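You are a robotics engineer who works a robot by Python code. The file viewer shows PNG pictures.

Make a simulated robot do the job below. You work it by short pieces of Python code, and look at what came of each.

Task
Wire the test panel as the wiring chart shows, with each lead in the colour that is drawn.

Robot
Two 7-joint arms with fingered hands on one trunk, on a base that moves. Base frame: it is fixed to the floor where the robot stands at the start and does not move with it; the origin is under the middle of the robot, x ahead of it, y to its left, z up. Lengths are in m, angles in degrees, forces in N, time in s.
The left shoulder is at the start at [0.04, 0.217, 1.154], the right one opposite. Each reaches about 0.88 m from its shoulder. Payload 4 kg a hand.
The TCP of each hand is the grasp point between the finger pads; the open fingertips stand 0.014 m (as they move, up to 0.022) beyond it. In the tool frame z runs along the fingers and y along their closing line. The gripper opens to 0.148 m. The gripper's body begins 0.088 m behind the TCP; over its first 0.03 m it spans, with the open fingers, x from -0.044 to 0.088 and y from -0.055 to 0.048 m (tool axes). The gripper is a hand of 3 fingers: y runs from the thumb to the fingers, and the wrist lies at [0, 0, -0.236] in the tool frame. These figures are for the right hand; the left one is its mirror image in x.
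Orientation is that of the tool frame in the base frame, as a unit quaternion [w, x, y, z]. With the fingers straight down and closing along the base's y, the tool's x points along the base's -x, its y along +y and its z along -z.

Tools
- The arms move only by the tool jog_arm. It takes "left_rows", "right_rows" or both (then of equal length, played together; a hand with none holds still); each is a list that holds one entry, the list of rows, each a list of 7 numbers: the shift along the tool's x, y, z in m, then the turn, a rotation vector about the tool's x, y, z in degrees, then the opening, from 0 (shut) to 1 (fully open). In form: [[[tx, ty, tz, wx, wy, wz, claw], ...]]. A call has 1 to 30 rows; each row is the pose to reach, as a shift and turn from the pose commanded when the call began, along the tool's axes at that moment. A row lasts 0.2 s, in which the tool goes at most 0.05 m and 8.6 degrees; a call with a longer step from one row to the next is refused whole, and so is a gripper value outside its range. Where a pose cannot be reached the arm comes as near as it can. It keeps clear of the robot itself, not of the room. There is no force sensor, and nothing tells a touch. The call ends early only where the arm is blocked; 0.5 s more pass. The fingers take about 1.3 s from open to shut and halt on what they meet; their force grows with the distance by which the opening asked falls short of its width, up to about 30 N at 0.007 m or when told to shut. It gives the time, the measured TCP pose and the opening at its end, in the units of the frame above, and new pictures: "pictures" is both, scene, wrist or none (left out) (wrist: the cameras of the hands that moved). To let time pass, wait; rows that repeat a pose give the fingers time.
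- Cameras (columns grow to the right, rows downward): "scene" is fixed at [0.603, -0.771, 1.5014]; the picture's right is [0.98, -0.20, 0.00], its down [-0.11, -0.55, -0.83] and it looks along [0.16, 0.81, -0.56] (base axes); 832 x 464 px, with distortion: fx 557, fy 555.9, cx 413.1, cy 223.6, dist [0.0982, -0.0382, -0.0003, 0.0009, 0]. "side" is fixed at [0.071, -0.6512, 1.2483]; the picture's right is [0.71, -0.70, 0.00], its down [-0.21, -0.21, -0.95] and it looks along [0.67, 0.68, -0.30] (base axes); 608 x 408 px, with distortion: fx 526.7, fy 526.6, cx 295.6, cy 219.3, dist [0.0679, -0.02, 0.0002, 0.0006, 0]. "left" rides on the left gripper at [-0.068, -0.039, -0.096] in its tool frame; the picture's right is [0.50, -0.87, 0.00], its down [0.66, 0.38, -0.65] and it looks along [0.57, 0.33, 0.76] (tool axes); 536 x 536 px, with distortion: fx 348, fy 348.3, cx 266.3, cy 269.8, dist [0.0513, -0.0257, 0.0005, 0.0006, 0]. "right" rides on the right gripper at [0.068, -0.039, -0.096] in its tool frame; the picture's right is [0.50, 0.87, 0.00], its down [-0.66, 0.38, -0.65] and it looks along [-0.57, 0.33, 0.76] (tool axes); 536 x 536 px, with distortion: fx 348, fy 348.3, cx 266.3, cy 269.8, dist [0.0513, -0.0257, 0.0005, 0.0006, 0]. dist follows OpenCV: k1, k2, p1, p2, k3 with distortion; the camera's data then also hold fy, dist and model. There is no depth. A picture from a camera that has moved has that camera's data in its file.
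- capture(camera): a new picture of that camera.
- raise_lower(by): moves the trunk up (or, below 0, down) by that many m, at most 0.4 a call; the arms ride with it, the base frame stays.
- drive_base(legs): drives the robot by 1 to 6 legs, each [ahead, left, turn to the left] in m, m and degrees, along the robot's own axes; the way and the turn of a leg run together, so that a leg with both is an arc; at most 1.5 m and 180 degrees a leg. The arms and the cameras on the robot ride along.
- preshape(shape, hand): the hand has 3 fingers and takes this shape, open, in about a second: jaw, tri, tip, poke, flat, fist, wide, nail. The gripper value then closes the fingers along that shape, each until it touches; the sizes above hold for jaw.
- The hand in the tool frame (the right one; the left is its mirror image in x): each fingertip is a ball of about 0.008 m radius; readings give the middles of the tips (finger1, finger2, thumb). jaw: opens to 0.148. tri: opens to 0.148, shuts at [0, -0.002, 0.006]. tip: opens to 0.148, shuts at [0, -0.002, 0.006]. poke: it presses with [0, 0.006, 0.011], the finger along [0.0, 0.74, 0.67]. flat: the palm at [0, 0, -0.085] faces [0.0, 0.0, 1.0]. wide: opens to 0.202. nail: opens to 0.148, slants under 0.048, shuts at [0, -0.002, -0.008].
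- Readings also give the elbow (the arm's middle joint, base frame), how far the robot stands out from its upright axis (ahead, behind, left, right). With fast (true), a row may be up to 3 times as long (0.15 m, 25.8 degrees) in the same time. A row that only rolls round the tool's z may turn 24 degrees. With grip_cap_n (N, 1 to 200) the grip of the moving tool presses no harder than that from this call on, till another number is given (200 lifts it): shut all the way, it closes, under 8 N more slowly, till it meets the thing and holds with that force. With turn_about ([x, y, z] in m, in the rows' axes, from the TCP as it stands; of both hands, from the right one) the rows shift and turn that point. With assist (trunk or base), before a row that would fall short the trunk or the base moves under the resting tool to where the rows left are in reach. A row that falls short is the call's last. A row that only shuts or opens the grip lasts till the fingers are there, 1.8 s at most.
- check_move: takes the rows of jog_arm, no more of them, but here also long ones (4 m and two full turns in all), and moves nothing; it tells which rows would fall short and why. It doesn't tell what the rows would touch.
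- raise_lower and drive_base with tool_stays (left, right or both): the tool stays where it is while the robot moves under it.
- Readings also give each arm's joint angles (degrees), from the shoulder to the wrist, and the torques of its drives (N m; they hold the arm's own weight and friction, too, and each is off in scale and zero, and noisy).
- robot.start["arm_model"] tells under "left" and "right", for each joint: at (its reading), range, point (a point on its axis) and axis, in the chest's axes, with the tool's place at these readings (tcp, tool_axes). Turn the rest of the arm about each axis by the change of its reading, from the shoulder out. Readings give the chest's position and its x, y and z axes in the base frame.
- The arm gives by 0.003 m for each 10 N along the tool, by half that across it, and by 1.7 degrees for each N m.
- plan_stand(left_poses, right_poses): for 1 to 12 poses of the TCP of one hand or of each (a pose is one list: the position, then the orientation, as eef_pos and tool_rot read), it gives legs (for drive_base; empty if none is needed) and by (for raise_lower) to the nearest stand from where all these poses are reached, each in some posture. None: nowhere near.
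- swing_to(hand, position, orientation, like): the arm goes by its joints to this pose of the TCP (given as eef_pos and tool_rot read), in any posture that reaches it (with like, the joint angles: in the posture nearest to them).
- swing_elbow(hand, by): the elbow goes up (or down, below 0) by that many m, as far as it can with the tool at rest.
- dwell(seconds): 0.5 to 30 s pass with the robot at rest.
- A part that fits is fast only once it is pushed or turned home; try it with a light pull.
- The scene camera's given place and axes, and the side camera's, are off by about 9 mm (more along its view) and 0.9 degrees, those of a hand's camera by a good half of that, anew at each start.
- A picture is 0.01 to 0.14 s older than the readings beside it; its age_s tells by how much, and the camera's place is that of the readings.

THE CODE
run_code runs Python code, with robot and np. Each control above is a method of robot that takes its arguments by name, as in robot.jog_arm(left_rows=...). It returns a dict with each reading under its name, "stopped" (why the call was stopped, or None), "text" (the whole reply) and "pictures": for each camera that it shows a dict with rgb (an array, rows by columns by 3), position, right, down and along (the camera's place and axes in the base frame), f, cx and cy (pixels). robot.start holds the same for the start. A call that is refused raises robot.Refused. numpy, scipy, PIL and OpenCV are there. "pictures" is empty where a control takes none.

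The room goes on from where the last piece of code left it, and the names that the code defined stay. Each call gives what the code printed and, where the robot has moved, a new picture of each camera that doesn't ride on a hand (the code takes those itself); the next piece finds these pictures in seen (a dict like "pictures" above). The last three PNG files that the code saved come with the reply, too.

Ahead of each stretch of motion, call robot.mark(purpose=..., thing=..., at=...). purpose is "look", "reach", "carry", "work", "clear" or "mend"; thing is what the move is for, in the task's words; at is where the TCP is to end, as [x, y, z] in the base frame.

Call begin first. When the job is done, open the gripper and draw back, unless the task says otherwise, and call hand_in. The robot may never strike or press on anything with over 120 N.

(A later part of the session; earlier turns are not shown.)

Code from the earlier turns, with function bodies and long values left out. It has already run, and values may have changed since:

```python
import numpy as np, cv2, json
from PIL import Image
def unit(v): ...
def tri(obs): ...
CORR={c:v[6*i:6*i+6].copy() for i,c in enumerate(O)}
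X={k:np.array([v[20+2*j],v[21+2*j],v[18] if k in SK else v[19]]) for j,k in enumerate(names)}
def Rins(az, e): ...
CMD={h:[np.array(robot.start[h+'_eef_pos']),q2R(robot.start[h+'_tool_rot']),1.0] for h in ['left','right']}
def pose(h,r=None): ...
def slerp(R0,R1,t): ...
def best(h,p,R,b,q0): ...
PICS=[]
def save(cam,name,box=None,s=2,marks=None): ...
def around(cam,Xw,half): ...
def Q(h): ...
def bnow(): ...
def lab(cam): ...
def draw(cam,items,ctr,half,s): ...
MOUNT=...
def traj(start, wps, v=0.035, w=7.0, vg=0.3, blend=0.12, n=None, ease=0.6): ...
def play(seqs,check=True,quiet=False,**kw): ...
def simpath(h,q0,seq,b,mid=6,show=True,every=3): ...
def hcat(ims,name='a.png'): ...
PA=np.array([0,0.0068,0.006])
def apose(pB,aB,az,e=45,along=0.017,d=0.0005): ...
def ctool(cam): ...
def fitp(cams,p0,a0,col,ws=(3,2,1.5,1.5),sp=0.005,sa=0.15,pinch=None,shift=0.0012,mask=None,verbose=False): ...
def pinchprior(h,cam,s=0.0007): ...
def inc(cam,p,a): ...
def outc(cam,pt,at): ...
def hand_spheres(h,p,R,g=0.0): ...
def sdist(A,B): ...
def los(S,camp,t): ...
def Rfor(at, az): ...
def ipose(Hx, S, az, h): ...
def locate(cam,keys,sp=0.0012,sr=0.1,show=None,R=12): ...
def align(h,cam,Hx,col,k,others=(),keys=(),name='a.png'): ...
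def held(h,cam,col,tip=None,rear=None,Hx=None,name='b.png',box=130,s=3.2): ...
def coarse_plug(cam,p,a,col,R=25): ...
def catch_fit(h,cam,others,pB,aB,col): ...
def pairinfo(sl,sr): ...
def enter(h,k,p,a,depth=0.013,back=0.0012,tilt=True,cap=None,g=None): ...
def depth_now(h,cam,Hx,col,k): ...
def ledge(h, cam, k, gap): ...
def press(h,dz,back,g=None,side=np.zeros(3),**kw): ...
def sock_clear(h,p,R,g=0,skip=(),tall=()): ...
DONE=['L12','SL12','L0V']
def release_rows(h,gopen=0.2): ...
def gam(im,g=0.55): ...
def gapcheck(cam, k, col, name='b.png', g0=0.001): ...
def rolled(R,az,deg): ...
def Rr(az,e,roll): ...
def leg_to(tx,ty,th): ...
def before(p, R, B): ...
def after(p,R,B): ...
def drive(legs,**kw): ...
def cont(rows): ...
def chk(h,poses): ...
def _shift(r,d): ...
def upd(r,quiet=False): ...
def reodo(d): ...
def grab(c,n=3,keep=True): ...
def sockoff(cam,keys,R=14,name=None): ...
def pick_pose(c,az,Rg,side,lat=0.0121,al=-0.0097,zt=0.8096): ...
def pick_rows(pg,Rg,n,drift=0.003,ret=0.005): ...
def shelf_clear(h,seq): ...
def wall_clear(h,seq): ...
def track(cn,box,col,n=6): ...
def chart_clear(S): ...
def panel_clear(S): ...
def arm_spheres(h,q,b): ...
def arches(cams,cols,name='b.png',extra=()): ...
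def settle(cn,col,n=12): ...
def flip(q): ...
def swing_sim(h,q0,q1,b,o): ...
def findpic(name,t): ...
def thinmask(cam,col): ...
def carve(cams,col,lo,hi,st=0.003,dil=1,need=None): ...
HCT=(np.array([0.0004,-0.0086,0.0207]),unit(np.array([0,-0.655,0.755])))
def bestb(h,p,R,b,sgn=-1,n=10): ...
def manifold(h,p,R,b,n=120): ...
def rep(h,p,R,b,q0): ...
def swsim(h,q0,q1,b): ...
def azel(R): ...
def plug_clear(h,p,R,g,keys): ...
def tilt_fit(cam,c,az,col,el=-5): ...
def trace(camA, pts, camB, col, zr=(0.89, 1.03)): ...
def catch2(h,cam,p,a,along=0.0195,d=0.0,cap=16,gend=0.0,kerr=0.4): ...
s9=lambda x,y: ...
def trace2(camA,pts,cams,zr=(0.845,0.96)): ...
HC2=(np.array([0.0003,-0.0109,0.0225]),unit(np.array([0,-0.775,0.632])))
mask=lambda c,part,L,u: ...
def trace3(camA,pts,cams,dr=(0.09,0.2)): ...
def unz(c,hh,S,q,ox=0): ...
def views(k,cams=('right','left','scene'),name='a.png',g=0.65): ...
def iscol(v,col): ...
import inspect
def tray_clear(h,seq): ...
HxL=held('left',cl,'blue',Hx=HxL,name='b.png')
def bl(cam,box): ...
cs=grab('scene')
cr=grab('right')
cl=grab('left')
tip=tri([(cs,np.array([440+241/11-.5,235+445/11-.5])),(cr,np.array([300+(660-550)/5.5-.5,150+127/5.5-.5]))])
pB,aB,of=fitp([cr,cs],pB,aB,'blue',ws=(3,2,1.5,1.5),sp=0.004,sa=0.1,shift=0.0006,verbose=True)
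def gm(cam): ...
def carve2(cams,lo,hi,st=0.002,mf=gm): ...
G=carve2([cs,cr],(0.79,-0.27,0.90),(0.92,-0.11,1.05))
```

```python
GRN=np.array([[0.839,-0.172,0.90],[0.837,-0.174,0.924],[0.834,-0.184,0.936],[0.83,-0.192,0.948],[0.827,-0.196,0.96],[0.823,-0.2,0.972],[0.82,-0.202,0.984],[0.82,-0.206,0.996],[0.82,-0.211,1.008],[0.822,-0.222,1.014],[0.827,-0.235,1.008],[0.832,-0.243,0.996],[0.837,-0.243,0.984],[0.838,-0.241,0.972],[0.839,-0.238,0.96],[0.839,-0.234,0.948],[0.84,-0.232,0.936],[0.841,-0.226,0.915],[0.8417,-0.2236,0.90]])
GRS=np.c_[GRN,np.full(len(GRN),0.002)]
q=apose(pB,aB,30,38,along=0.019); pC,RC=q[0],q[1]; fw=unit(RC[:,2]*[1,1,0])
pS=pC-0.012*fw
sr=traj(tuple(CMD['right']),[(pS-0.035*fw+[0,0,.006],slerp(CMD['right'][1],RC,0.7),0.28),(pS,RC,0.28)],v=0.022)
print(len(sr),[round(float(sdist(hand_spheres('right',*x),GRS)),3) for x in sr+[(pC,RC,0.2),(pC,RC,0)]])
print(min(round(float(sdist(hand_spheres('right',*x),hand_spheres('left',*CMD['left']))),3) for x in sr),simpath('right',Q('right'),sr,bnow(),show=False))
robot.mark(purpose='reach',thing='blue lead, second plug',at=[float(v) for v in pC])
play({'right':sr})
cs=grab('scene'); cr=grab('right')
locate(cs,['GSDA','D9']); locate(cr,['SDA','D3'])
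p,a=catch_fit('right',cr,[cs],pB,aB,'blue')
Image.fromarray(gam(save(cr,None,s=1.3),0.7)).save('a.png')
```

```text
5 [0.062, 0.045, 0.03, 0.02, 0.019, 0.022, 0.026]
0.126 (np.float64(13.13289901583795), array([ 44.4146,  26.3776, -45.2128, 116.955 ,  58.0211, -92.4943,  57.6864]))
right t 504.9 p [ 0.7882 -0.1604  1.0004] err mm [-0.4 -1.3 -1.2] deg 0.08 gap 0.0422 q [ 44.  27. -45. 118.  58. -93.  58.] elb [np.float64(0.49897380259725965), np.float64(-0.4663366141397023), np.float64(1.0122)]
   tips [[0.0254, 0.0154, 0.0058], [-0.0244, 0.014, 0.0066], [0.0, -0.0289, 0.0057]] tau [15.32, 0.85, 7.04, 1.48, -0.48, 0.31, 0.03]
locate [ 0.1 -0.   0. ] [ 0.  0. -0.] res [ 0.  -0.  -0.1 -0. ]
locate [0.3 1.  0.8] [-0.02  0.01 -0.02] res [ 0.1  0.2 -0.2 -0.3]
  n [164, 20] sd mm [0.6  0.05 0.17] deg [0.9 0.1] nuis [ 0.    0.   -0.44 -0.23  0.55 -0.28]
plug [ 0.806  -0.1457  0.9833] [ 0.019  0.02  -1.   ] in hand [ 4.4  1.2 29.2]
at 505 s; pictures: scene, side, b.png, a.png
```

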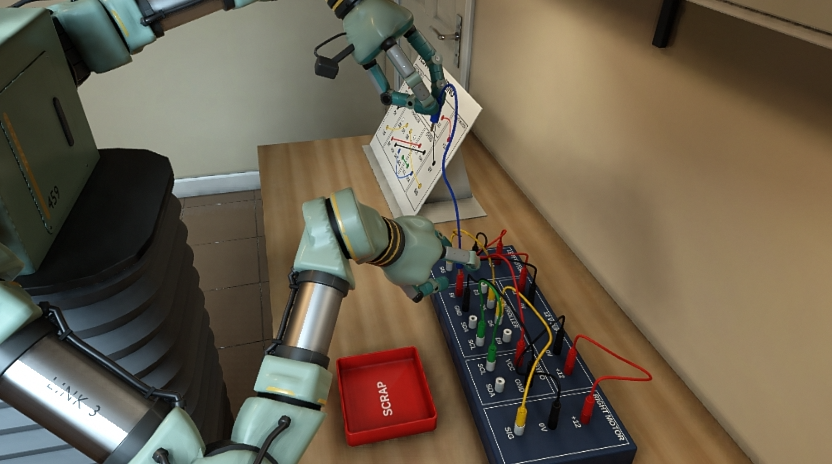

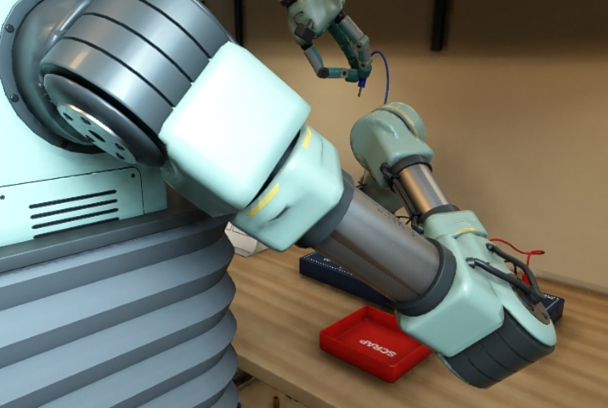

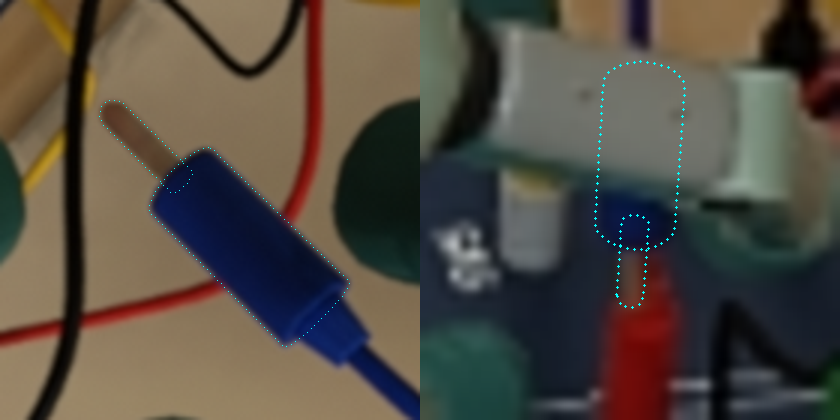

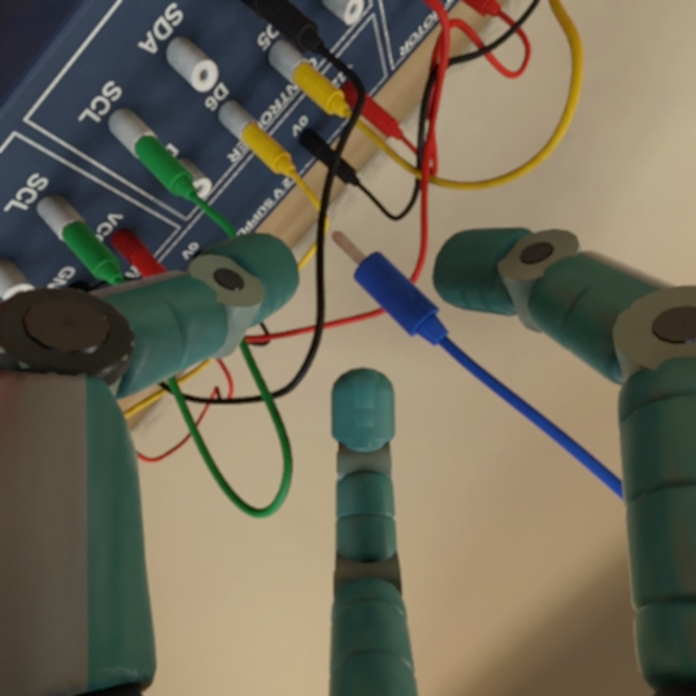

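```python
cs=grab('scene'); cr=grab('right')
locate(cs,['GSDA','D9']); locate(cr,['SDA','D3'])
p2,a2=catch_fit('right',cr,[cs],p,a,'blue'); print(((p2-p)*1e3).round(1), cr.raw.get('age_s'))
```

```text
locate [ 0.1 -0.  -0. ] [ 0.  0. -0.] res [ 0.   0.  -0.1 -0. ]
locate [0.3 1.  0.8] [-0.02  0.01 -0.02] res [ 0.1  0.2 -0.2 -0.3]
  n [160, 19] sd mm [0.59 0.05 0.16] deg [0.8 0.1] nuis [ 0.    0.   -0.47 -0.04  0.63 -0.3 ]
plug [ 0.8058 -0.1457  0.9833] [ 0.021  0.021 -1.   ] in hand [ 4.4  1.2 29. ]
[-0.2 -0.   0.1] 0.101
at 505 s; pictures: b.png
```

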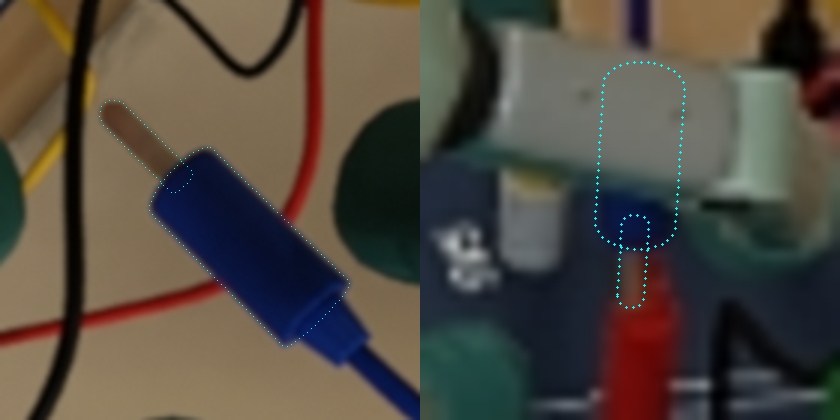

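```python
catch2('right',cr,p2,a2,along=0.0195,d=0.0)
cr=grab('right'); cs=grab('scene')
HxR=held('right',cr,'blue',Hx=HC2,name='b.png')
Image.fromarray(gam(save(cr,None,s=1.3),0.7)).save('a.png')
```

```text
move [ 9.9 10.3  0.4]
right t 508.1 p [ 0.7986 -0.1503  1.0017] err mm [ 0.1 -1.4 -0.3] deg 0.11 gap 0.0207 q [ 45.  25. -45. 115.  58. -92.  57.] elb [np.float64(0.5046738025972596), np.float64(-0.4526366141397023), np.float64(1.0111)]
   tips [[0.0106, 0.0051, 0.0034], [-0.0113, 0.0044, 0.0034], [0.0004, -0.0087, 0.0022]] tau [16.58, 1.35, 7.62, 1.58, -0.27, 0.32, 0.08]
world [ 0.7999 -0.1455  0.9811] [-0.181  0.123 -0.976] | in hand [  4.2 -12.5  15.2] [ 0.197 -0.827  0.527] theta 58 pinch above shoulder 21.4 axis beyond tips 0.7
at 508 s; pictures: scene, side, b.png, a.png
```

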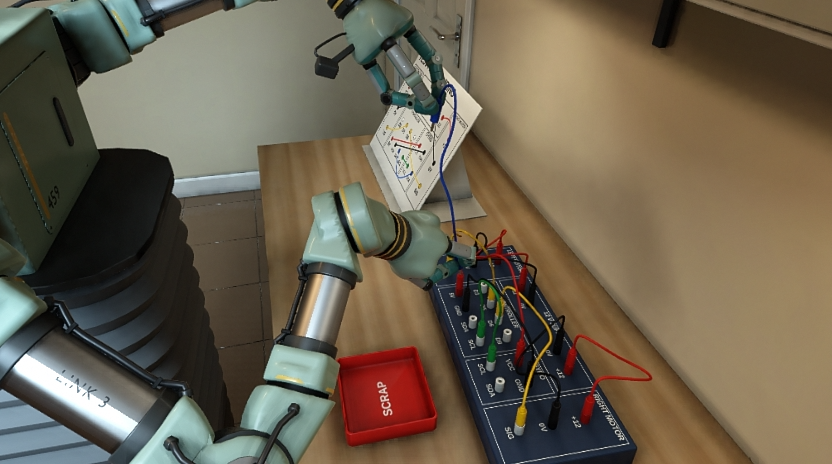

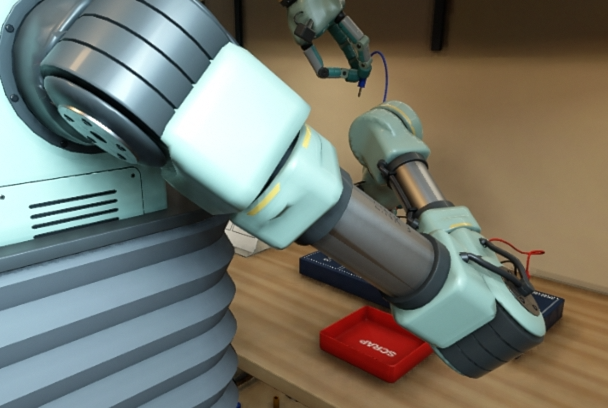

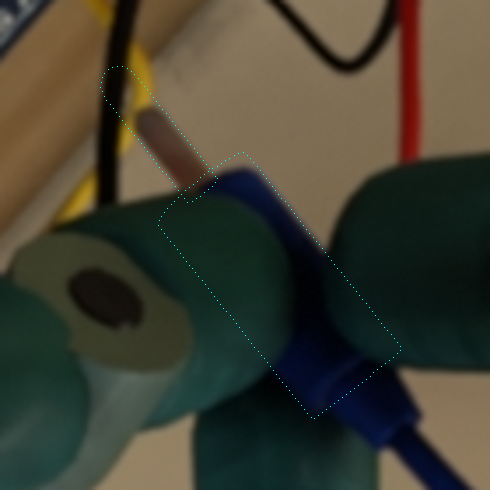

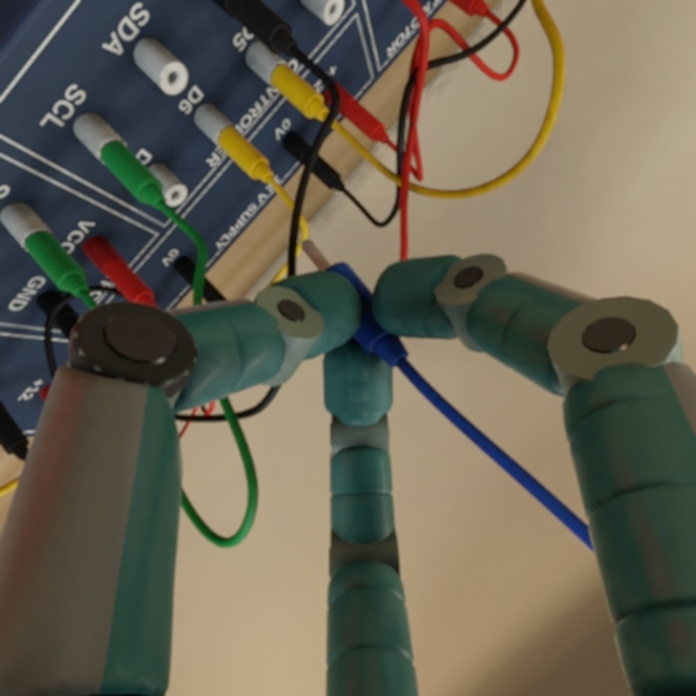

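```python
HxR=held('right',cr,'blue',tip=(234.6,186.5),rear=(307.5,277),name='b.png')
p,a=outc(cr,*HxR)
hcat([gam(save(cr,None,box=(215,165,335,295),s=5),0.6),gam(save(cs,None,box=around(cs,p,26),s=12.5),0.7),gam(draw(cs,[('plug',p,a)],p,26,12.5),0.7)],'a.png')
```

```text
world [ 0.8066 -0.1568  0.9631] [ 0.751  0.067 -0.657] | in hand [ -8.9 -26.6  26.5] [-0.318 -0.096  0.943] theta 19 pinch above shoulder 27.5 axis beyond tips -28.8
at 508 s; pictures: b.png, a.png
```

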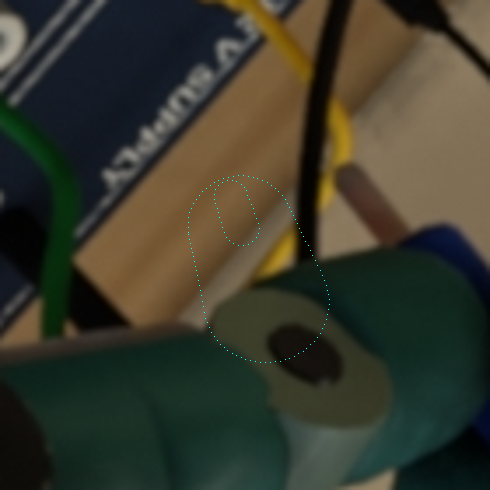

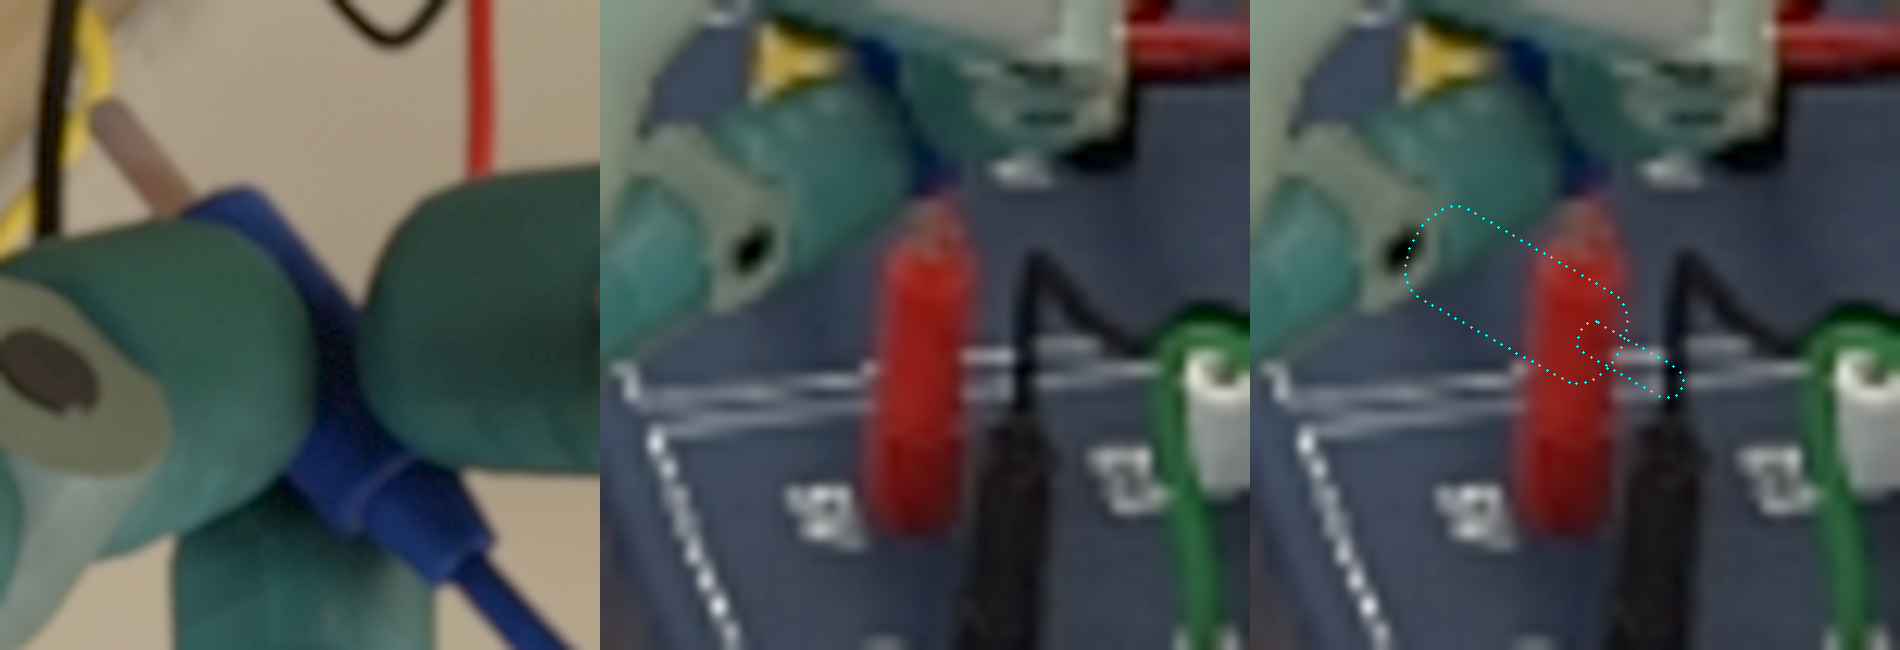

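```python
bx=around(cs,p,26); locate(cs,['GSDA','D9']); locate(cr,['SDA'])
us=np.array([bx[0]+335/12.5-.5,bx[1]+260/12.5-.5]); tip=tri([(cs,us),(cr,np.array([234.3,184.9]))]); print(tip, cs.proj(tip)-us)
d=cr.ray(np.array([307.9,276.5])); 
bq=(cr.p-tip)@d; cq=(cr.p-tip)@(cr.p-tip)-0.049**2; sols=[-bq+s*np.sqrt(max(0,bq*bq-cq)) for s in (-1,1)]
for s in sols:
    a=unit(tip-(cr.p+d*s)); print(a, inc(cr,tip-0.016*a,a))
a=unit(tip-(cr.p+d*sols[0])); p=tip-0.016*a
p,a,of=fitp([cr,cs],p,a,'blue',ws=(2,1.5,1.5),sp=0.002,sa=0.08,shift=0.0005,pinch=pinchprior('right',cr),verbose=True)
Hn=inc(cr,p,a); print(p,a,Hn,np.degrees(np.arccos(Hn[1][2])))
hcat([gam(draw(cr,[('plug',p,a)],p-a*.008,65,4.8),0.6),gam(draw(cs,[('plug',p,a)],p,26,12),0.7)],'a.png')
```

```text
locate [ 0.1 -0.   0. ] [ 0.  0. -0.] res [ 0.  -0.  -0.1 -0. ]
locate [ 0.5 -0.5 -0.1] [0.01 0.01 0.01] res [ 0. -0.]
[ 0.8098 -0.1433  0.9647] [ 0.1192 -0.4668]
[ 0.114   0.0994 -0.9885] (array([-0.    , -0.0087,  0.0211]), array([ 0.0292, -0.6866,  0.7264]))
[-0.3242  0.11   -0.9396] (array([-0.0037, -0.0056,  0.0263]), array([ 0.258 , -0.8786,  0.4019]))
  n [78, 10] sd mm [0.55 0.04 0.2 ] deg [0.8 0.2] nuis [ 0.    0.   -0.32  0.14  0.06  0.1 ]
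[ 0.8078 -0.145   0.981 ] [ 0.1549  0.106  -0.9822] (array([ 0.    , -0.0085,  0.0206]), array([ 0.0145, -0.6578,  0.753 ])) 41.14718976294888
at 508 s; pictures: a.png
```

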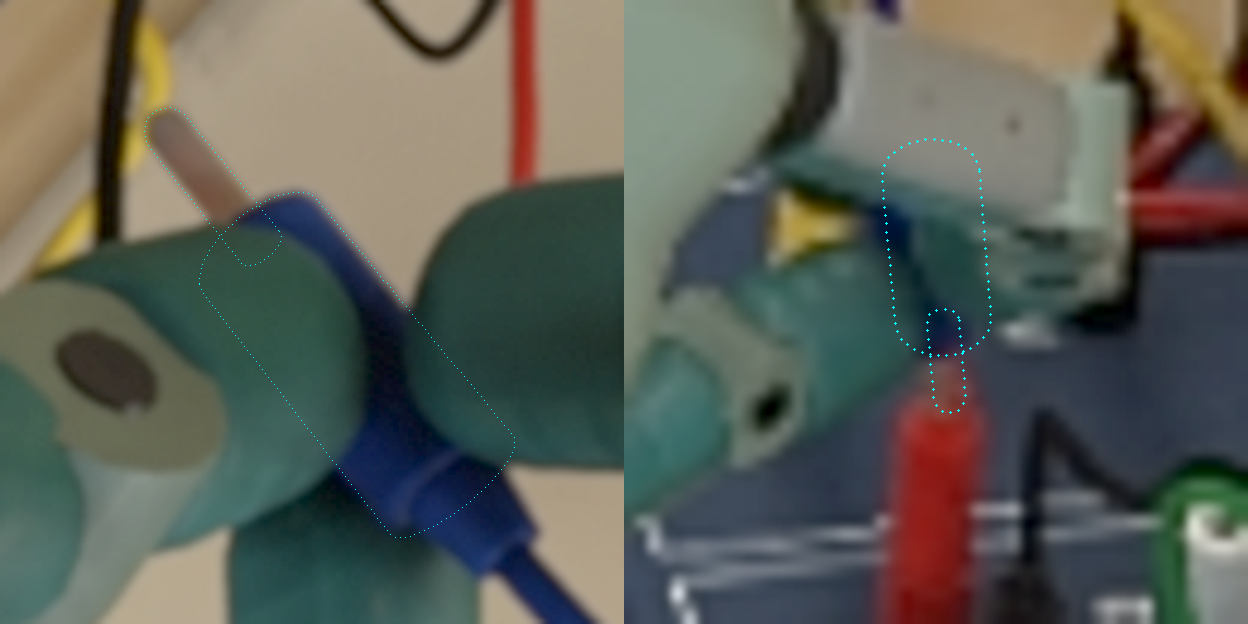

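```python
HxR=Hn; b=bnow()
for az in (0,5,10,15,20,25):
    p_,R_=ipose(HxR,X['GSDA'],az,0.014); pl,Rl=ipose(HxR,X['GSDA'],az,-0.018)
    print('R',az,plug_clear('right',pl,Rl,0.16,['GSCL','GGND','VCC','RSIG']),'grn',round(sdist(hand_spheres('right',p_,R_,0),GRS),3),round(sdist(hand_spheres('right',pl,Rl,0.16),GRS),3),np.round(best('right',p_,R_,b,Q('right'))[0]))
for az in (5,0,-5,-10,-15,-20):
    p_,R_=ipose(HxL,X['SDA'],az,0.014); pl,Rl=ipose(HxL,X['SDA'],az,-0.018)
    print('L',az,plug_clear('left',pl,Rl,0.16,['SCL','GND','D6','D5']),'grn',round(sdist(hand_spheres('left',p_,R_,0),GRS),3),round(sdist(hand_spheres('left',pl,Rl,0.16),GRS),3),np.round(best('left',p_,R_,b,Q('left'))[0]))
```

```text
R 0 [('GSCL', -1.6, -4.2), ('GGND', 29.6, 33.6), ('VCC', 30.8, 34.8), ('RSIG', 28.0, 21.4)] grn -0.004 -0.003 42.0
R 5 [('GSCL', -1.1, -1.2), ('GGND', 28.0, 32.0), ('VCC', 32.2, 36.2), ('RSIG', 27.1, 19.0)] grn -0.002 -0.001 42.0
R 10 [('GSCL', -0.0, 1.8), ('GGND', 26.4, 30.4), ('VCC', 33.6, 37.6), ('RSIG', 26.6, 17.1)] grn 0.001 0.002 42.0
R 15 [('GSCL', 1.5, 3.3), ('GGND', 24.8, 28.8), ('VCC', 35.2, 39.2), ('RSIG', 26.7, 15.9)] grn 0.004 0.004 43.0
R 20 [('GSCL', 3.4, 5.2), ('GGND', 23.1, 27.1), ('VCC', 36.8, 40.8), ('RSIG', 27.1, 15.4)] grn 0.006 0.006 44.0
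R 25 [('GSCL', 5.5, 7.4), ('GGND', 21.5, 25.5), ('VCC', 38.4, 42.4), ('RSIG', 27.5, 15.6)] grn 0.009 0.008 45.0
L 5 [('SCL', -0.6, 0.6), ('GND', 2.3, 3.1), ('D6', 30.9, 34.9), ('D5', 33.8, 37.8)] grn 0.009 0.0 26.0
L 0 [('SCL', 0.7, 2.0), ('GND', 1.0, 1.7), ('D6', 31.1, 35.1), ('D5', 32.5, 36.5)] grn 0.011 0.001 29.0
L -5 [('SCL', 2.4, 3.8), ('GND', 0.2, -1.0), ('D6', 29.5, 33.5), ('D5', 31.2, 35.2)] grn 0.012 0.003 32.0
L -10 [('SCL', 4.4, 5.9), ('GND', -0.0, -4.2), ('D6', 27.9, 31.9), ('D5', 30.0, 34.0)] grn 0.014 0.005 35.0
L -15 [('SCL', 6.6, 8.2), ('GND', 0.3, -7.1), ('D6', 26.3, 30.3), ('D5', 29.0, 32.2)] grn 0.015 0.007 37.0
L -20 [('SCL', 7.4, 10.5), ('GND', 1.2, -9.0), ('D6', 24.6, 28.6), ('D5', 28.0, 30.0)] grn 0.017 0.009 40.0
at 508 s; pictures: none, as the robot has not moved
```

```python
pR,RR_=ipose(HxR,X['GSDA'],28,0.014); s0=tuple(CMD['right'])
RLw=Rfor(HxL[1],-28); pLw=np.array([0.782,-0.112,0.965])
N=15
sr=traj(s0,[(np.array([0.772,-0.18,0.985]),slerp(s0[1],RR_,0.3),0),(np.array([0.775,-0.262,0.945]),slerp(s0[1],RR_,0.75),0),(pR+[-0.028,-0.012,0.008],RR_,0),(pR,RR_,0)],n=N)
l0=tuple(CMD['left'])
sl=traj(l0,[(np.array([0.762,-0.095,1.09]),slerp(l0[1],RLw,0.5),0),(pLw,RLw,0)],n=N)
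print(len(sr),len(sl)); pairinfo(sl,sr)
print([round(float(sdist(hand_spheres('right',*x),GRS)),3) for x in sr])
print([sock_clear('right',*x,skip=('GSDA',),tall=DONE)[0][0] for x in sr[-6:]])
print(simpath('left',Q('left'),sl,b,show=False),simpath('right',Q('right'),sr,b,show=False))
cp=pLw+RLw@MOUNT['left'][0]; cR=RLw@MOUNT['left'][1]; Z=(X['GSDA']+[0,0,.015]-cp)@cR; print(348*Z[:2]/Z[2]+[266,270],Z[2])
cp=cs.p; print('scene los',los(hand_spheres('right',pR,RR_,0),cp,X['GSDA']+[0,0,.016]))
```

```text
15 15
hand gap 0.09 span [0.22, 0.21, 0.2, 0.19, 0.2, 0.19, 0.18, 0.17]
[0.026, 0.022, 0.022, 0.024, 0.025, 0.03, 0.037, 0.044, 0.048, 0.046, 0.04, 0.033, 0.024, 0.016, 0.01]
[(0.0635, 'GSCL'), (0.0536, 'GSCL'), (0.0447, 'GSCL'), (0.0359, 'GSCL'), (0.0288, 'GSCL'), (0.0244, 'GSCL')]
(np.float64(24.676370075519742), array([ 65.9329,  26.7318, -85.3132, 112.7512,  41.3624, -76.4342,  86.4571])) (np.float64(25.06233522621045), array([ 43.575 ,  34.1724, -44.4679,  97.6908,  65.6439, -79.204 ,  36.9012]))
[159.8371 -59.0365] 0.18155068728506854
scene los 0.0028757453045575275
at 508 s; pictures: none, as the robot has not moved
```

```python
pR,RR_=ipose(HxR,X['GSDA'],25,0.014)
sr=traj(s0,[(np.array([0.772,-0.18,0.985]),slerp(s0[1],RR_,0.3),0),(np.array([0.775,-0.262,0.945]),slerp(s0[1],RR_,0.75),0),(pR+[-0.028,-0.012,0.008],RR_,0),(pR,RR_,0)],n=N)
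robot.mark(purpose='carry',thing='blue lead, plug to gyro SDA socket',at=[float(v) for v in pR])
play({'left':sl,'right':sr})
```

```text
left t 511.8 p [ 0.7804 -0.1143  0.9641] err mm [-1.6 -2.3 -0.9] deg 0.15 gap 0.0162 q [ 67.  26. -86. 113.  41. -77.  88.] elb [np.float64(0.5585738025972596), np.float64(0.2505633858602977), np.float64(1.1055)]
   tips [[-0.0091, 0.002, 0.0032], [0.0094, 0.0006, 0.0036], [-0.0007, -0.0072, 0.0009]] tau [10.87, -0.08, 8.23, 1.76, -0.84, -0.05, 0.14]
right t 511.8 p [ 0.8351 -0.2682  0.9116] err mm [-0.7 -1.7  0.5] deg 0.37 gap 0.019 q [ 43.  34. -44. 100.  63. -82.  42.] elb [np.float64(0.48077380259725966), np.float64(-0.5038366141397023), np.float64(1.0221)]
   tips [[0.0122, 0.0042, 0.0032], [-0.0117, 0.0031, 0.0031], [0.0004, -0.0087, 0.0022]] tau [16.92, 3.3, 7.6, 1.77, -0.22, 0.12, 0.05]
at 512 s; pictures: scene, side
```

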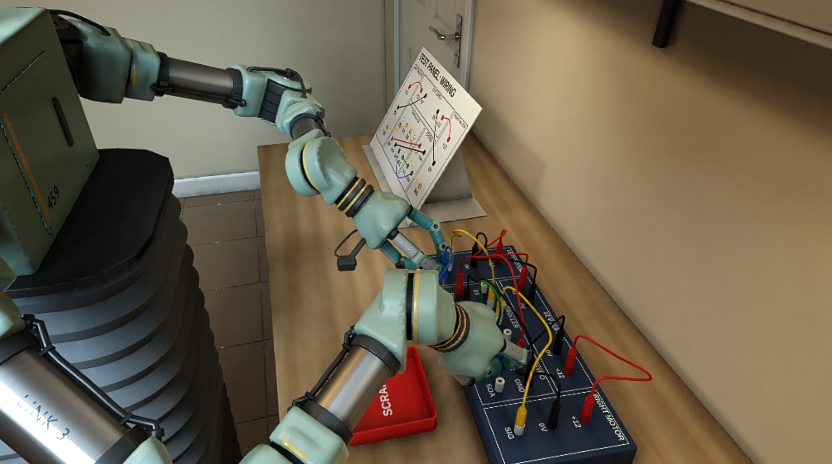

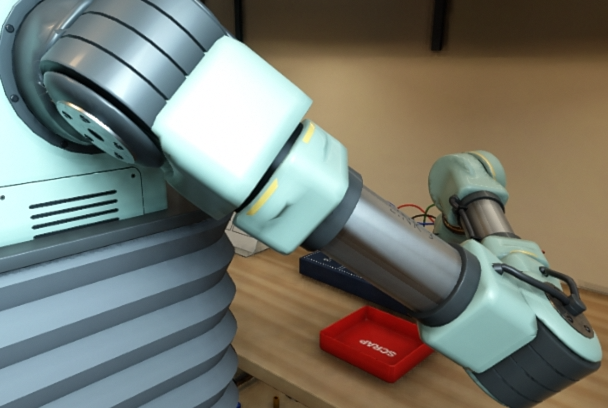

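```python
cs=grab('scene'); cl=grab('left'); cr=grab('right')
locate(cs,['GSDA','D9'])
p,a,Hn=align('right',cr,HxR,'blue','GSDA',others=(cs,),keys=[])
hcat([gam(save(cl,None,s=1.3),0.7),gam(save(cr,None,s=1.3),0.7)],'c.png')
```

```text
locate [ 0.1 -0.  -0.1] [ 0.01  0.   -0.  ] res [ 0.   0.1 -0.1 -0.4]
locate [-1.   0.3 -0. ] [-0.01 -0.01 -0.01] res [-0.1  0. ]
own  tip [ 1.4 -1.7 13.9] axis [ 0.025  0.016 -1.   ]
  n [72, 9] sd mm [0.72 0.11 0.38] deg [0.9 0.3] nuis [-0.    0.   -0.14 -0.11 -0.01 -0.02]
all  tip [ 1.  -1.7 14.2] axis [ 0.031  0.015 -0.999]
in hand [ 0.3 -8.1 21.6] [ 0.019 -0.631  0.776] theta 39 moved [0.2 0.4 1. ] turned 2.0
at 512 s; pictures: a.png, c.png
```

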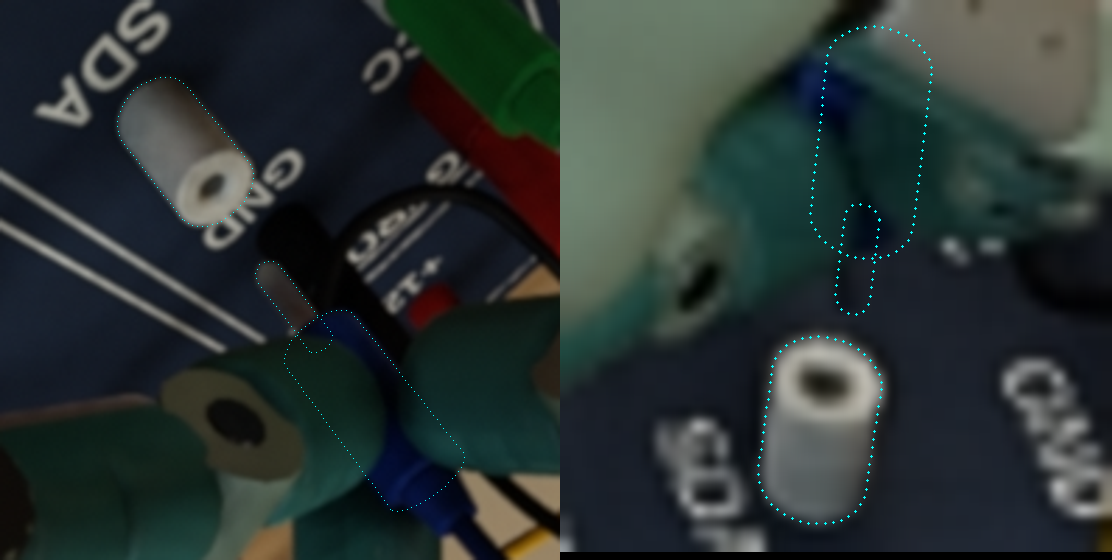

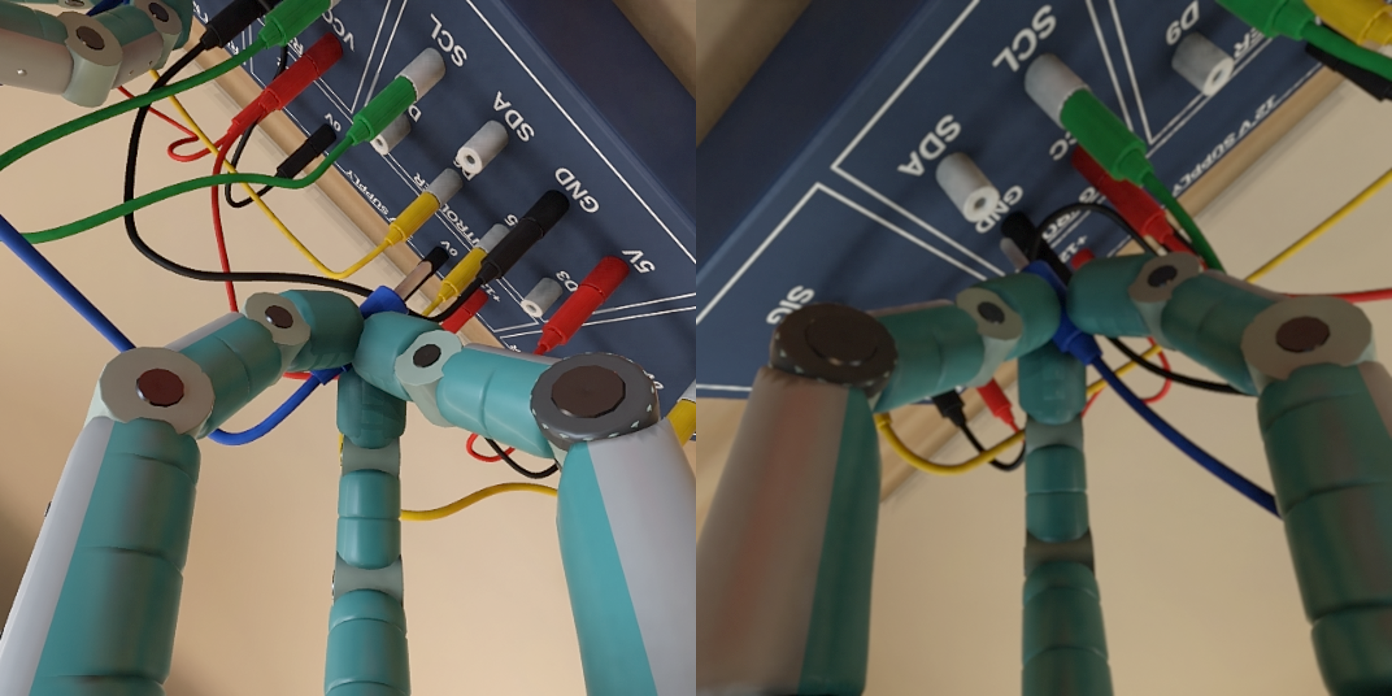

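```python
HxR=Hn
robot.mark(purpose='work',thing='blue plug into gyro SDA socket',at=[float(v) for v in CMD['right'][0]-[0,0,0.028]])
enter('right','GSDA',p,a,depth=0.0135,back=0.0008)
C=views('GSDA',('right','scene'),g=0.55)
```

```text
right t 514.1 p [ 0.8355 -0.2674  0.8879] err mm [ 0.6 -2.2  4.2] deg 0.53 gap 0.0156 q [ 42.  33. -44.  97.  62. -80.  40.] elb [np.float64(0.47487380259725964), np.float64(-0.4986366141397023), np.float64(1.0149)]
   tips [[0.011, 0.0051, 0.0038], [-0.0103, 0.0034, 0.0047], [0.0004, -0.008, 0.0017]] tau [12.45, 4.03, 5.19, 0.79, 0.18, -0.49, 0.04]
force [2.  0.2 5.5]
at 514 s; pictures: scene, side, a.png
```

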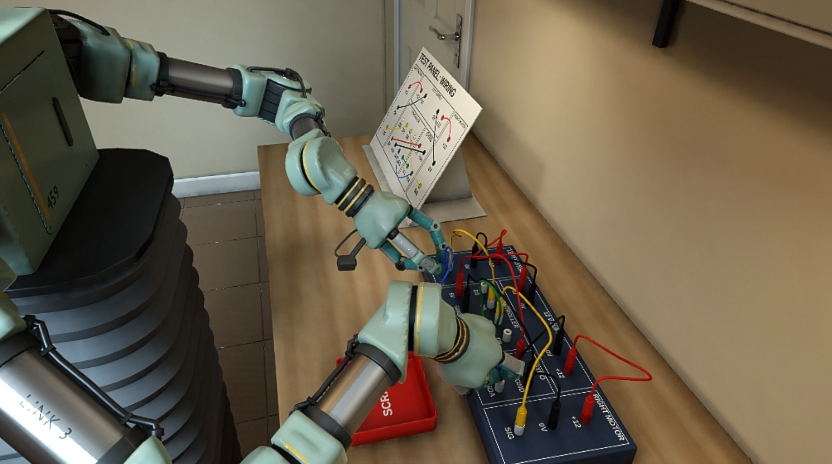

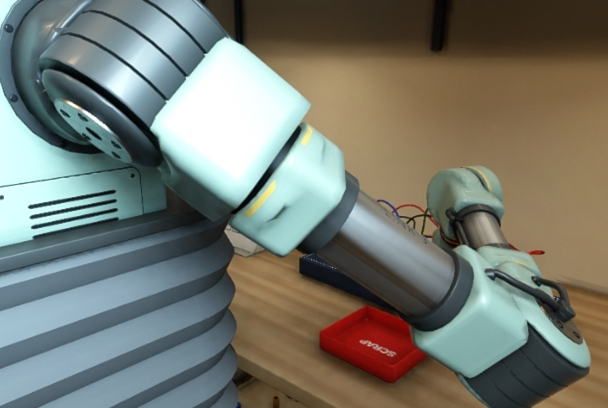

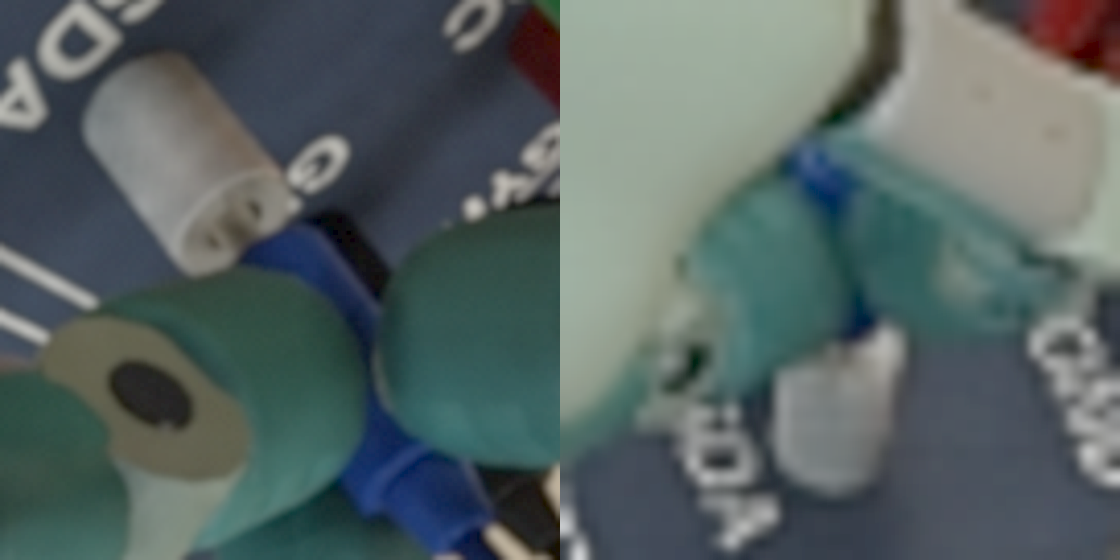

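```python
press('right',0.0145,0.0006,grip_cap_n=200)
C=views('GSDA',('right','scene'),g=0.55)
```

```text
right t 515.5 p [ 0.8359 -0.2677  0.8793] err mm [ 1.5 -2.2 10.1] deg 1.06 gap 0.0137 q [ 41.  32. -44.  96.  60. -78.  38.] elb [np.float64(0.47377380259725965), np.float64(-0.49443661413970225), np.float64(1.0086)]
   tips [[0.0098, 0.0061, 0.0037], [-0.0098, 0.001, 0.0031], [0.0001, -0.0039, 0.0013]] tau [7.15, 2.55, 2.49, -1.74, 0.49, -1.02, 0.1]
force [-1.6 -2.  16. ]
at 515 s; pictures: scene, side, a.png
```

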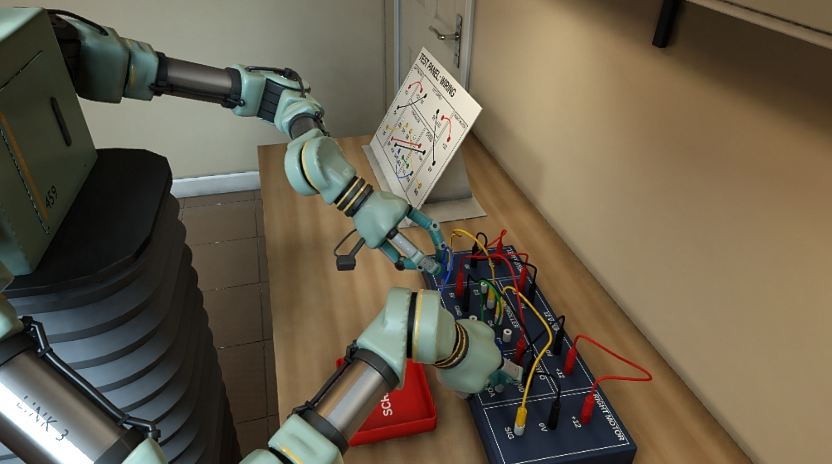

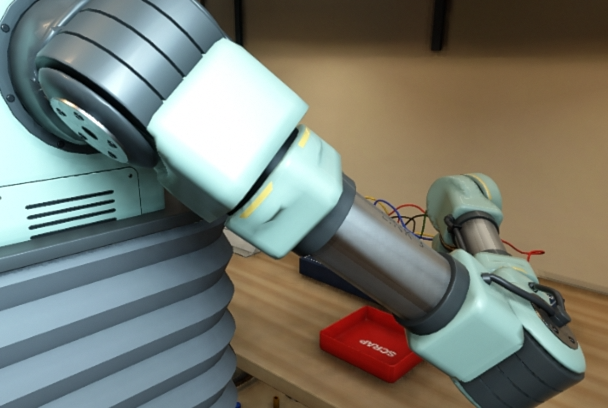

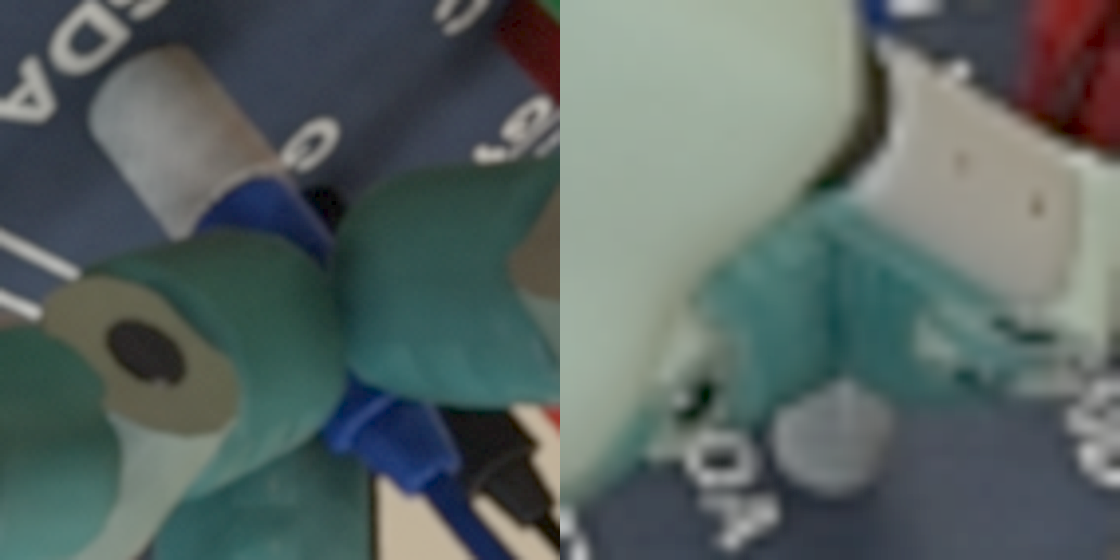

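```python
cr=grab('right',n=5); gapcheck(cr,'GSDA','blue')
old=PICS[459]
def crop(cam,k,h=30,s=11):
    return gam(save(cam,None,box=around(cam,X[k],h),s=s),0.5)
cr.set(CORR['right']); old.set(CORR['right'])
hcat([crop(cr,'GSDA'),crop(old,'GSCL')],'a.png')
cl=grab('left'); HxL2=held('left',cl,'blue',Hx=HxL,name='c.png')
```

```text
GSDA gap mm -0.8 lean [ 0.3 -0.7]
world [ 0.7884 -0.1155  0.9441] [ 0.004  0.013 -1.   ] | in hand [  0.1 -12.6  20. ] [-0.011 -0.813  0.582] theta 54 pinch above shoulder 21.0 axis beyond tips 5.4
at 515 s; pictures: b.png, a.png, c.png
```

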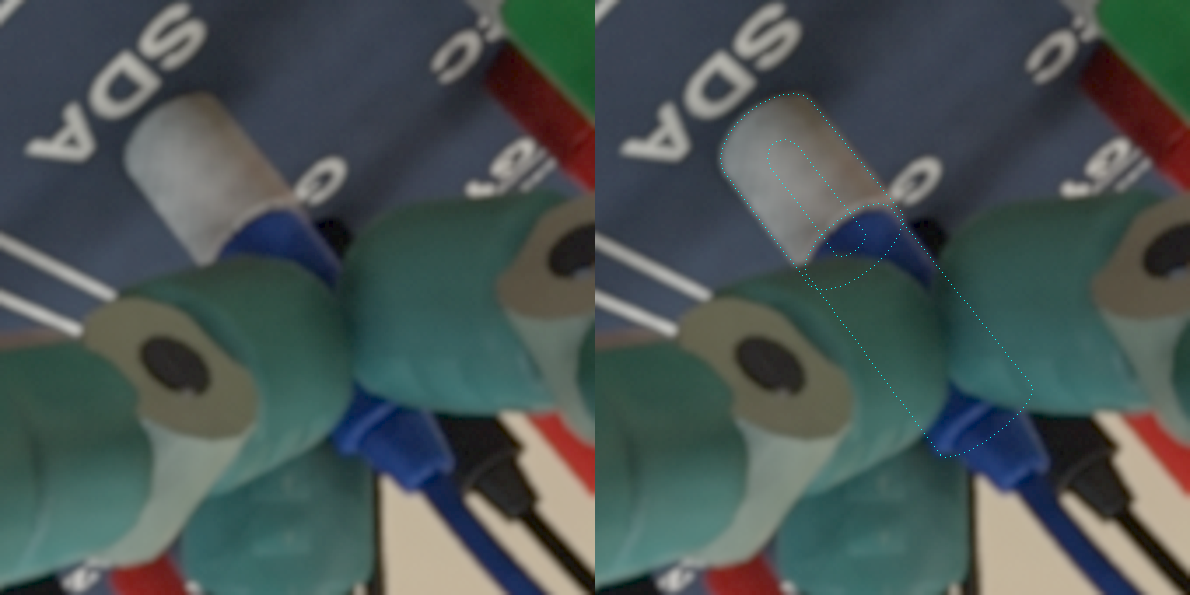

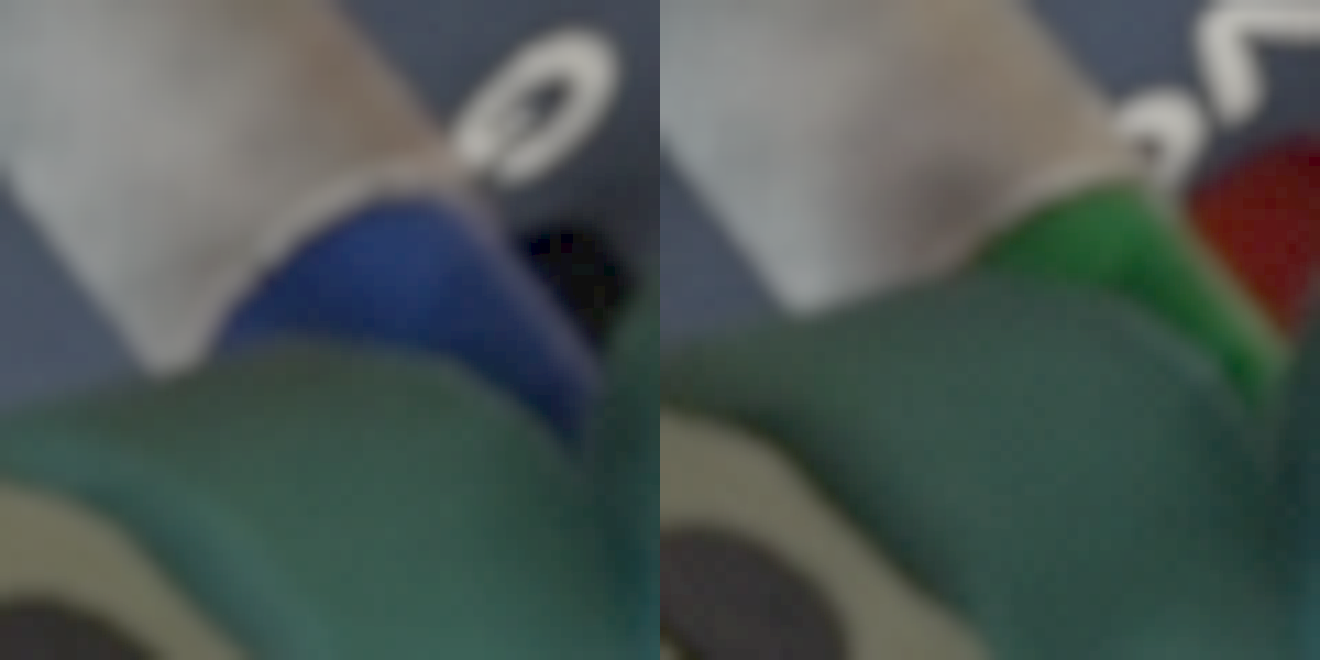

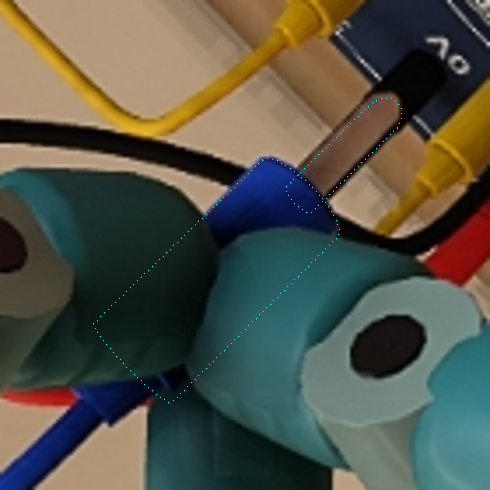

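```python
DONE.append('GSDA'); HxL=HxL2; b=bnow()
pc,Rc,g=CMD['right']; pm=pose('right')[0]; bk=-unit(Rc[:,2]*[1,1,0])
pm2=pm+np.array([0,0.001,0])
rel=[(0.5*(pc+pm2),Rc,0.05),(pm2+[0,0,.002],Rc,0.11),(pm2+[0,0,.006]+bk*.004,Rc,0.14),(pm2+[0,0,.011]+bk*.014,Rc,0.15)]
pRw=np.array([0.73,-0.31,0.965]); RRw=Rins(44,41)
sr=rel+traj(rel[-1],[(pm+[0,0,.026]+bk*.05,slerp(Rc,RRw,0.2),0.2),(pRw,RRw,0.4)],n=8)
pL,RL=ipose(HxL,X['SDA'],-3,0.014)
s0=tuple(CMD['left'])
sl=[s0]*6+traj(s0,[(np.array([0.797,-0.128,0.925]),slerp(s0[1],RL,0.85),0),(pL+[0,0.001,0],RL,0)],n=8)
sr=sr+[sr[-1]]*(len(sl)-len(sr))
print([round(float(sdist(hand_spheres('left',*a_),hand_spheres('right',*b_))),3) for a_,b_ in zip(sl,sr)])
print([sock_clear('left',*x,skip=('SDA',),tall=DONE)[0][0] for x in sl[6:]],[round(float(sdist(hand_spheres('left',*x),GRS)),3) for x in sl[6:]])
print([plug_clear('right',*x,['GSCL','RSIG']) for x in sr[:5]])
print(simpath('left',Q('left'),sl,b,show=False),simpath('right',Q('right'),sr,b,show=False))
cp=pRw+RRw@MOUNT['right'][0]; cR=RRw@MOUNT['right'][1]; Z=(X['SDA']+[0,0,.015]-cp)@cR; print(348*Z[:2]/Z[2]+[266,270],Z[2], los(hand_spheres('left',pL,RL,0),cp,X['SDA']+[0,0,.016]),los(hand_spheres('right',pRw,RRw,0.4)[6:],cp,X['SDA']+[0,0,.016]))
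pl,Rl=ipose(HxL,X['SDA'],-3,-0.018); print(plug_clear('left',pl,Rl,0.0,['SCL','GND']),plug_clear('left',pl,Rl,0.12,['SCL','GND']))
```

```text
[0.097, 0.094, 0.094, 0.095, 0.097, 0.101, 0.101, 0.098, 0.097, 0.084, 0.071, 0.061, 0.054, 0.052]
[(0.0715, 'GND'), (0.0662, 'GND'), (0.0602, 'GND'), (0.0532, 'GND'), (0.046, 'GND'), (0.0364, 'GND'), (0.0277, 'GND'), (0.0243, 'GND')] [0.07, 0.063, 0.056, 0.049, 0.042, 0.031, 0.019, 0.013]
[[('GSCL', 8.2, 12.0), ('RSIG', 25.4, 18.3)], [('GSCL', 7.6, 9.3), ('RSIG', 29.8, 16.9)], [('GSCL', 10.5, 11.4), ('RSIG', 29.8, 15.0)], [('GSCL', 18.2, 20.4), ('RSIG', 29.9, 13.9)], [('GSCL', 26.3, 28.6), ('RSIG', 29.3, 15.6)]]
(np.float64(32.27249691236298), array([ 56.9502,   9.2725, -79.8921,  90.7114,  33.5636, -94.9657, 105.2389])) (np.float64(26.51626847180951), array([ 33.1492,  55.0651, -37.3087, 117.4837,  80.9453, -64.4578,  19.1105]))
[368.754   80.1695] 0.2765906181018378 0.006274639797440355 0.02738145839837884
[('SCL', 9.1, 10.3), ('GND', 7.9, 5.7)] [('SCL', 3.6, 5.3), ('GND', 2.2, 2.3)]
at 515 s; pictures: none, as the robot has not moved
```

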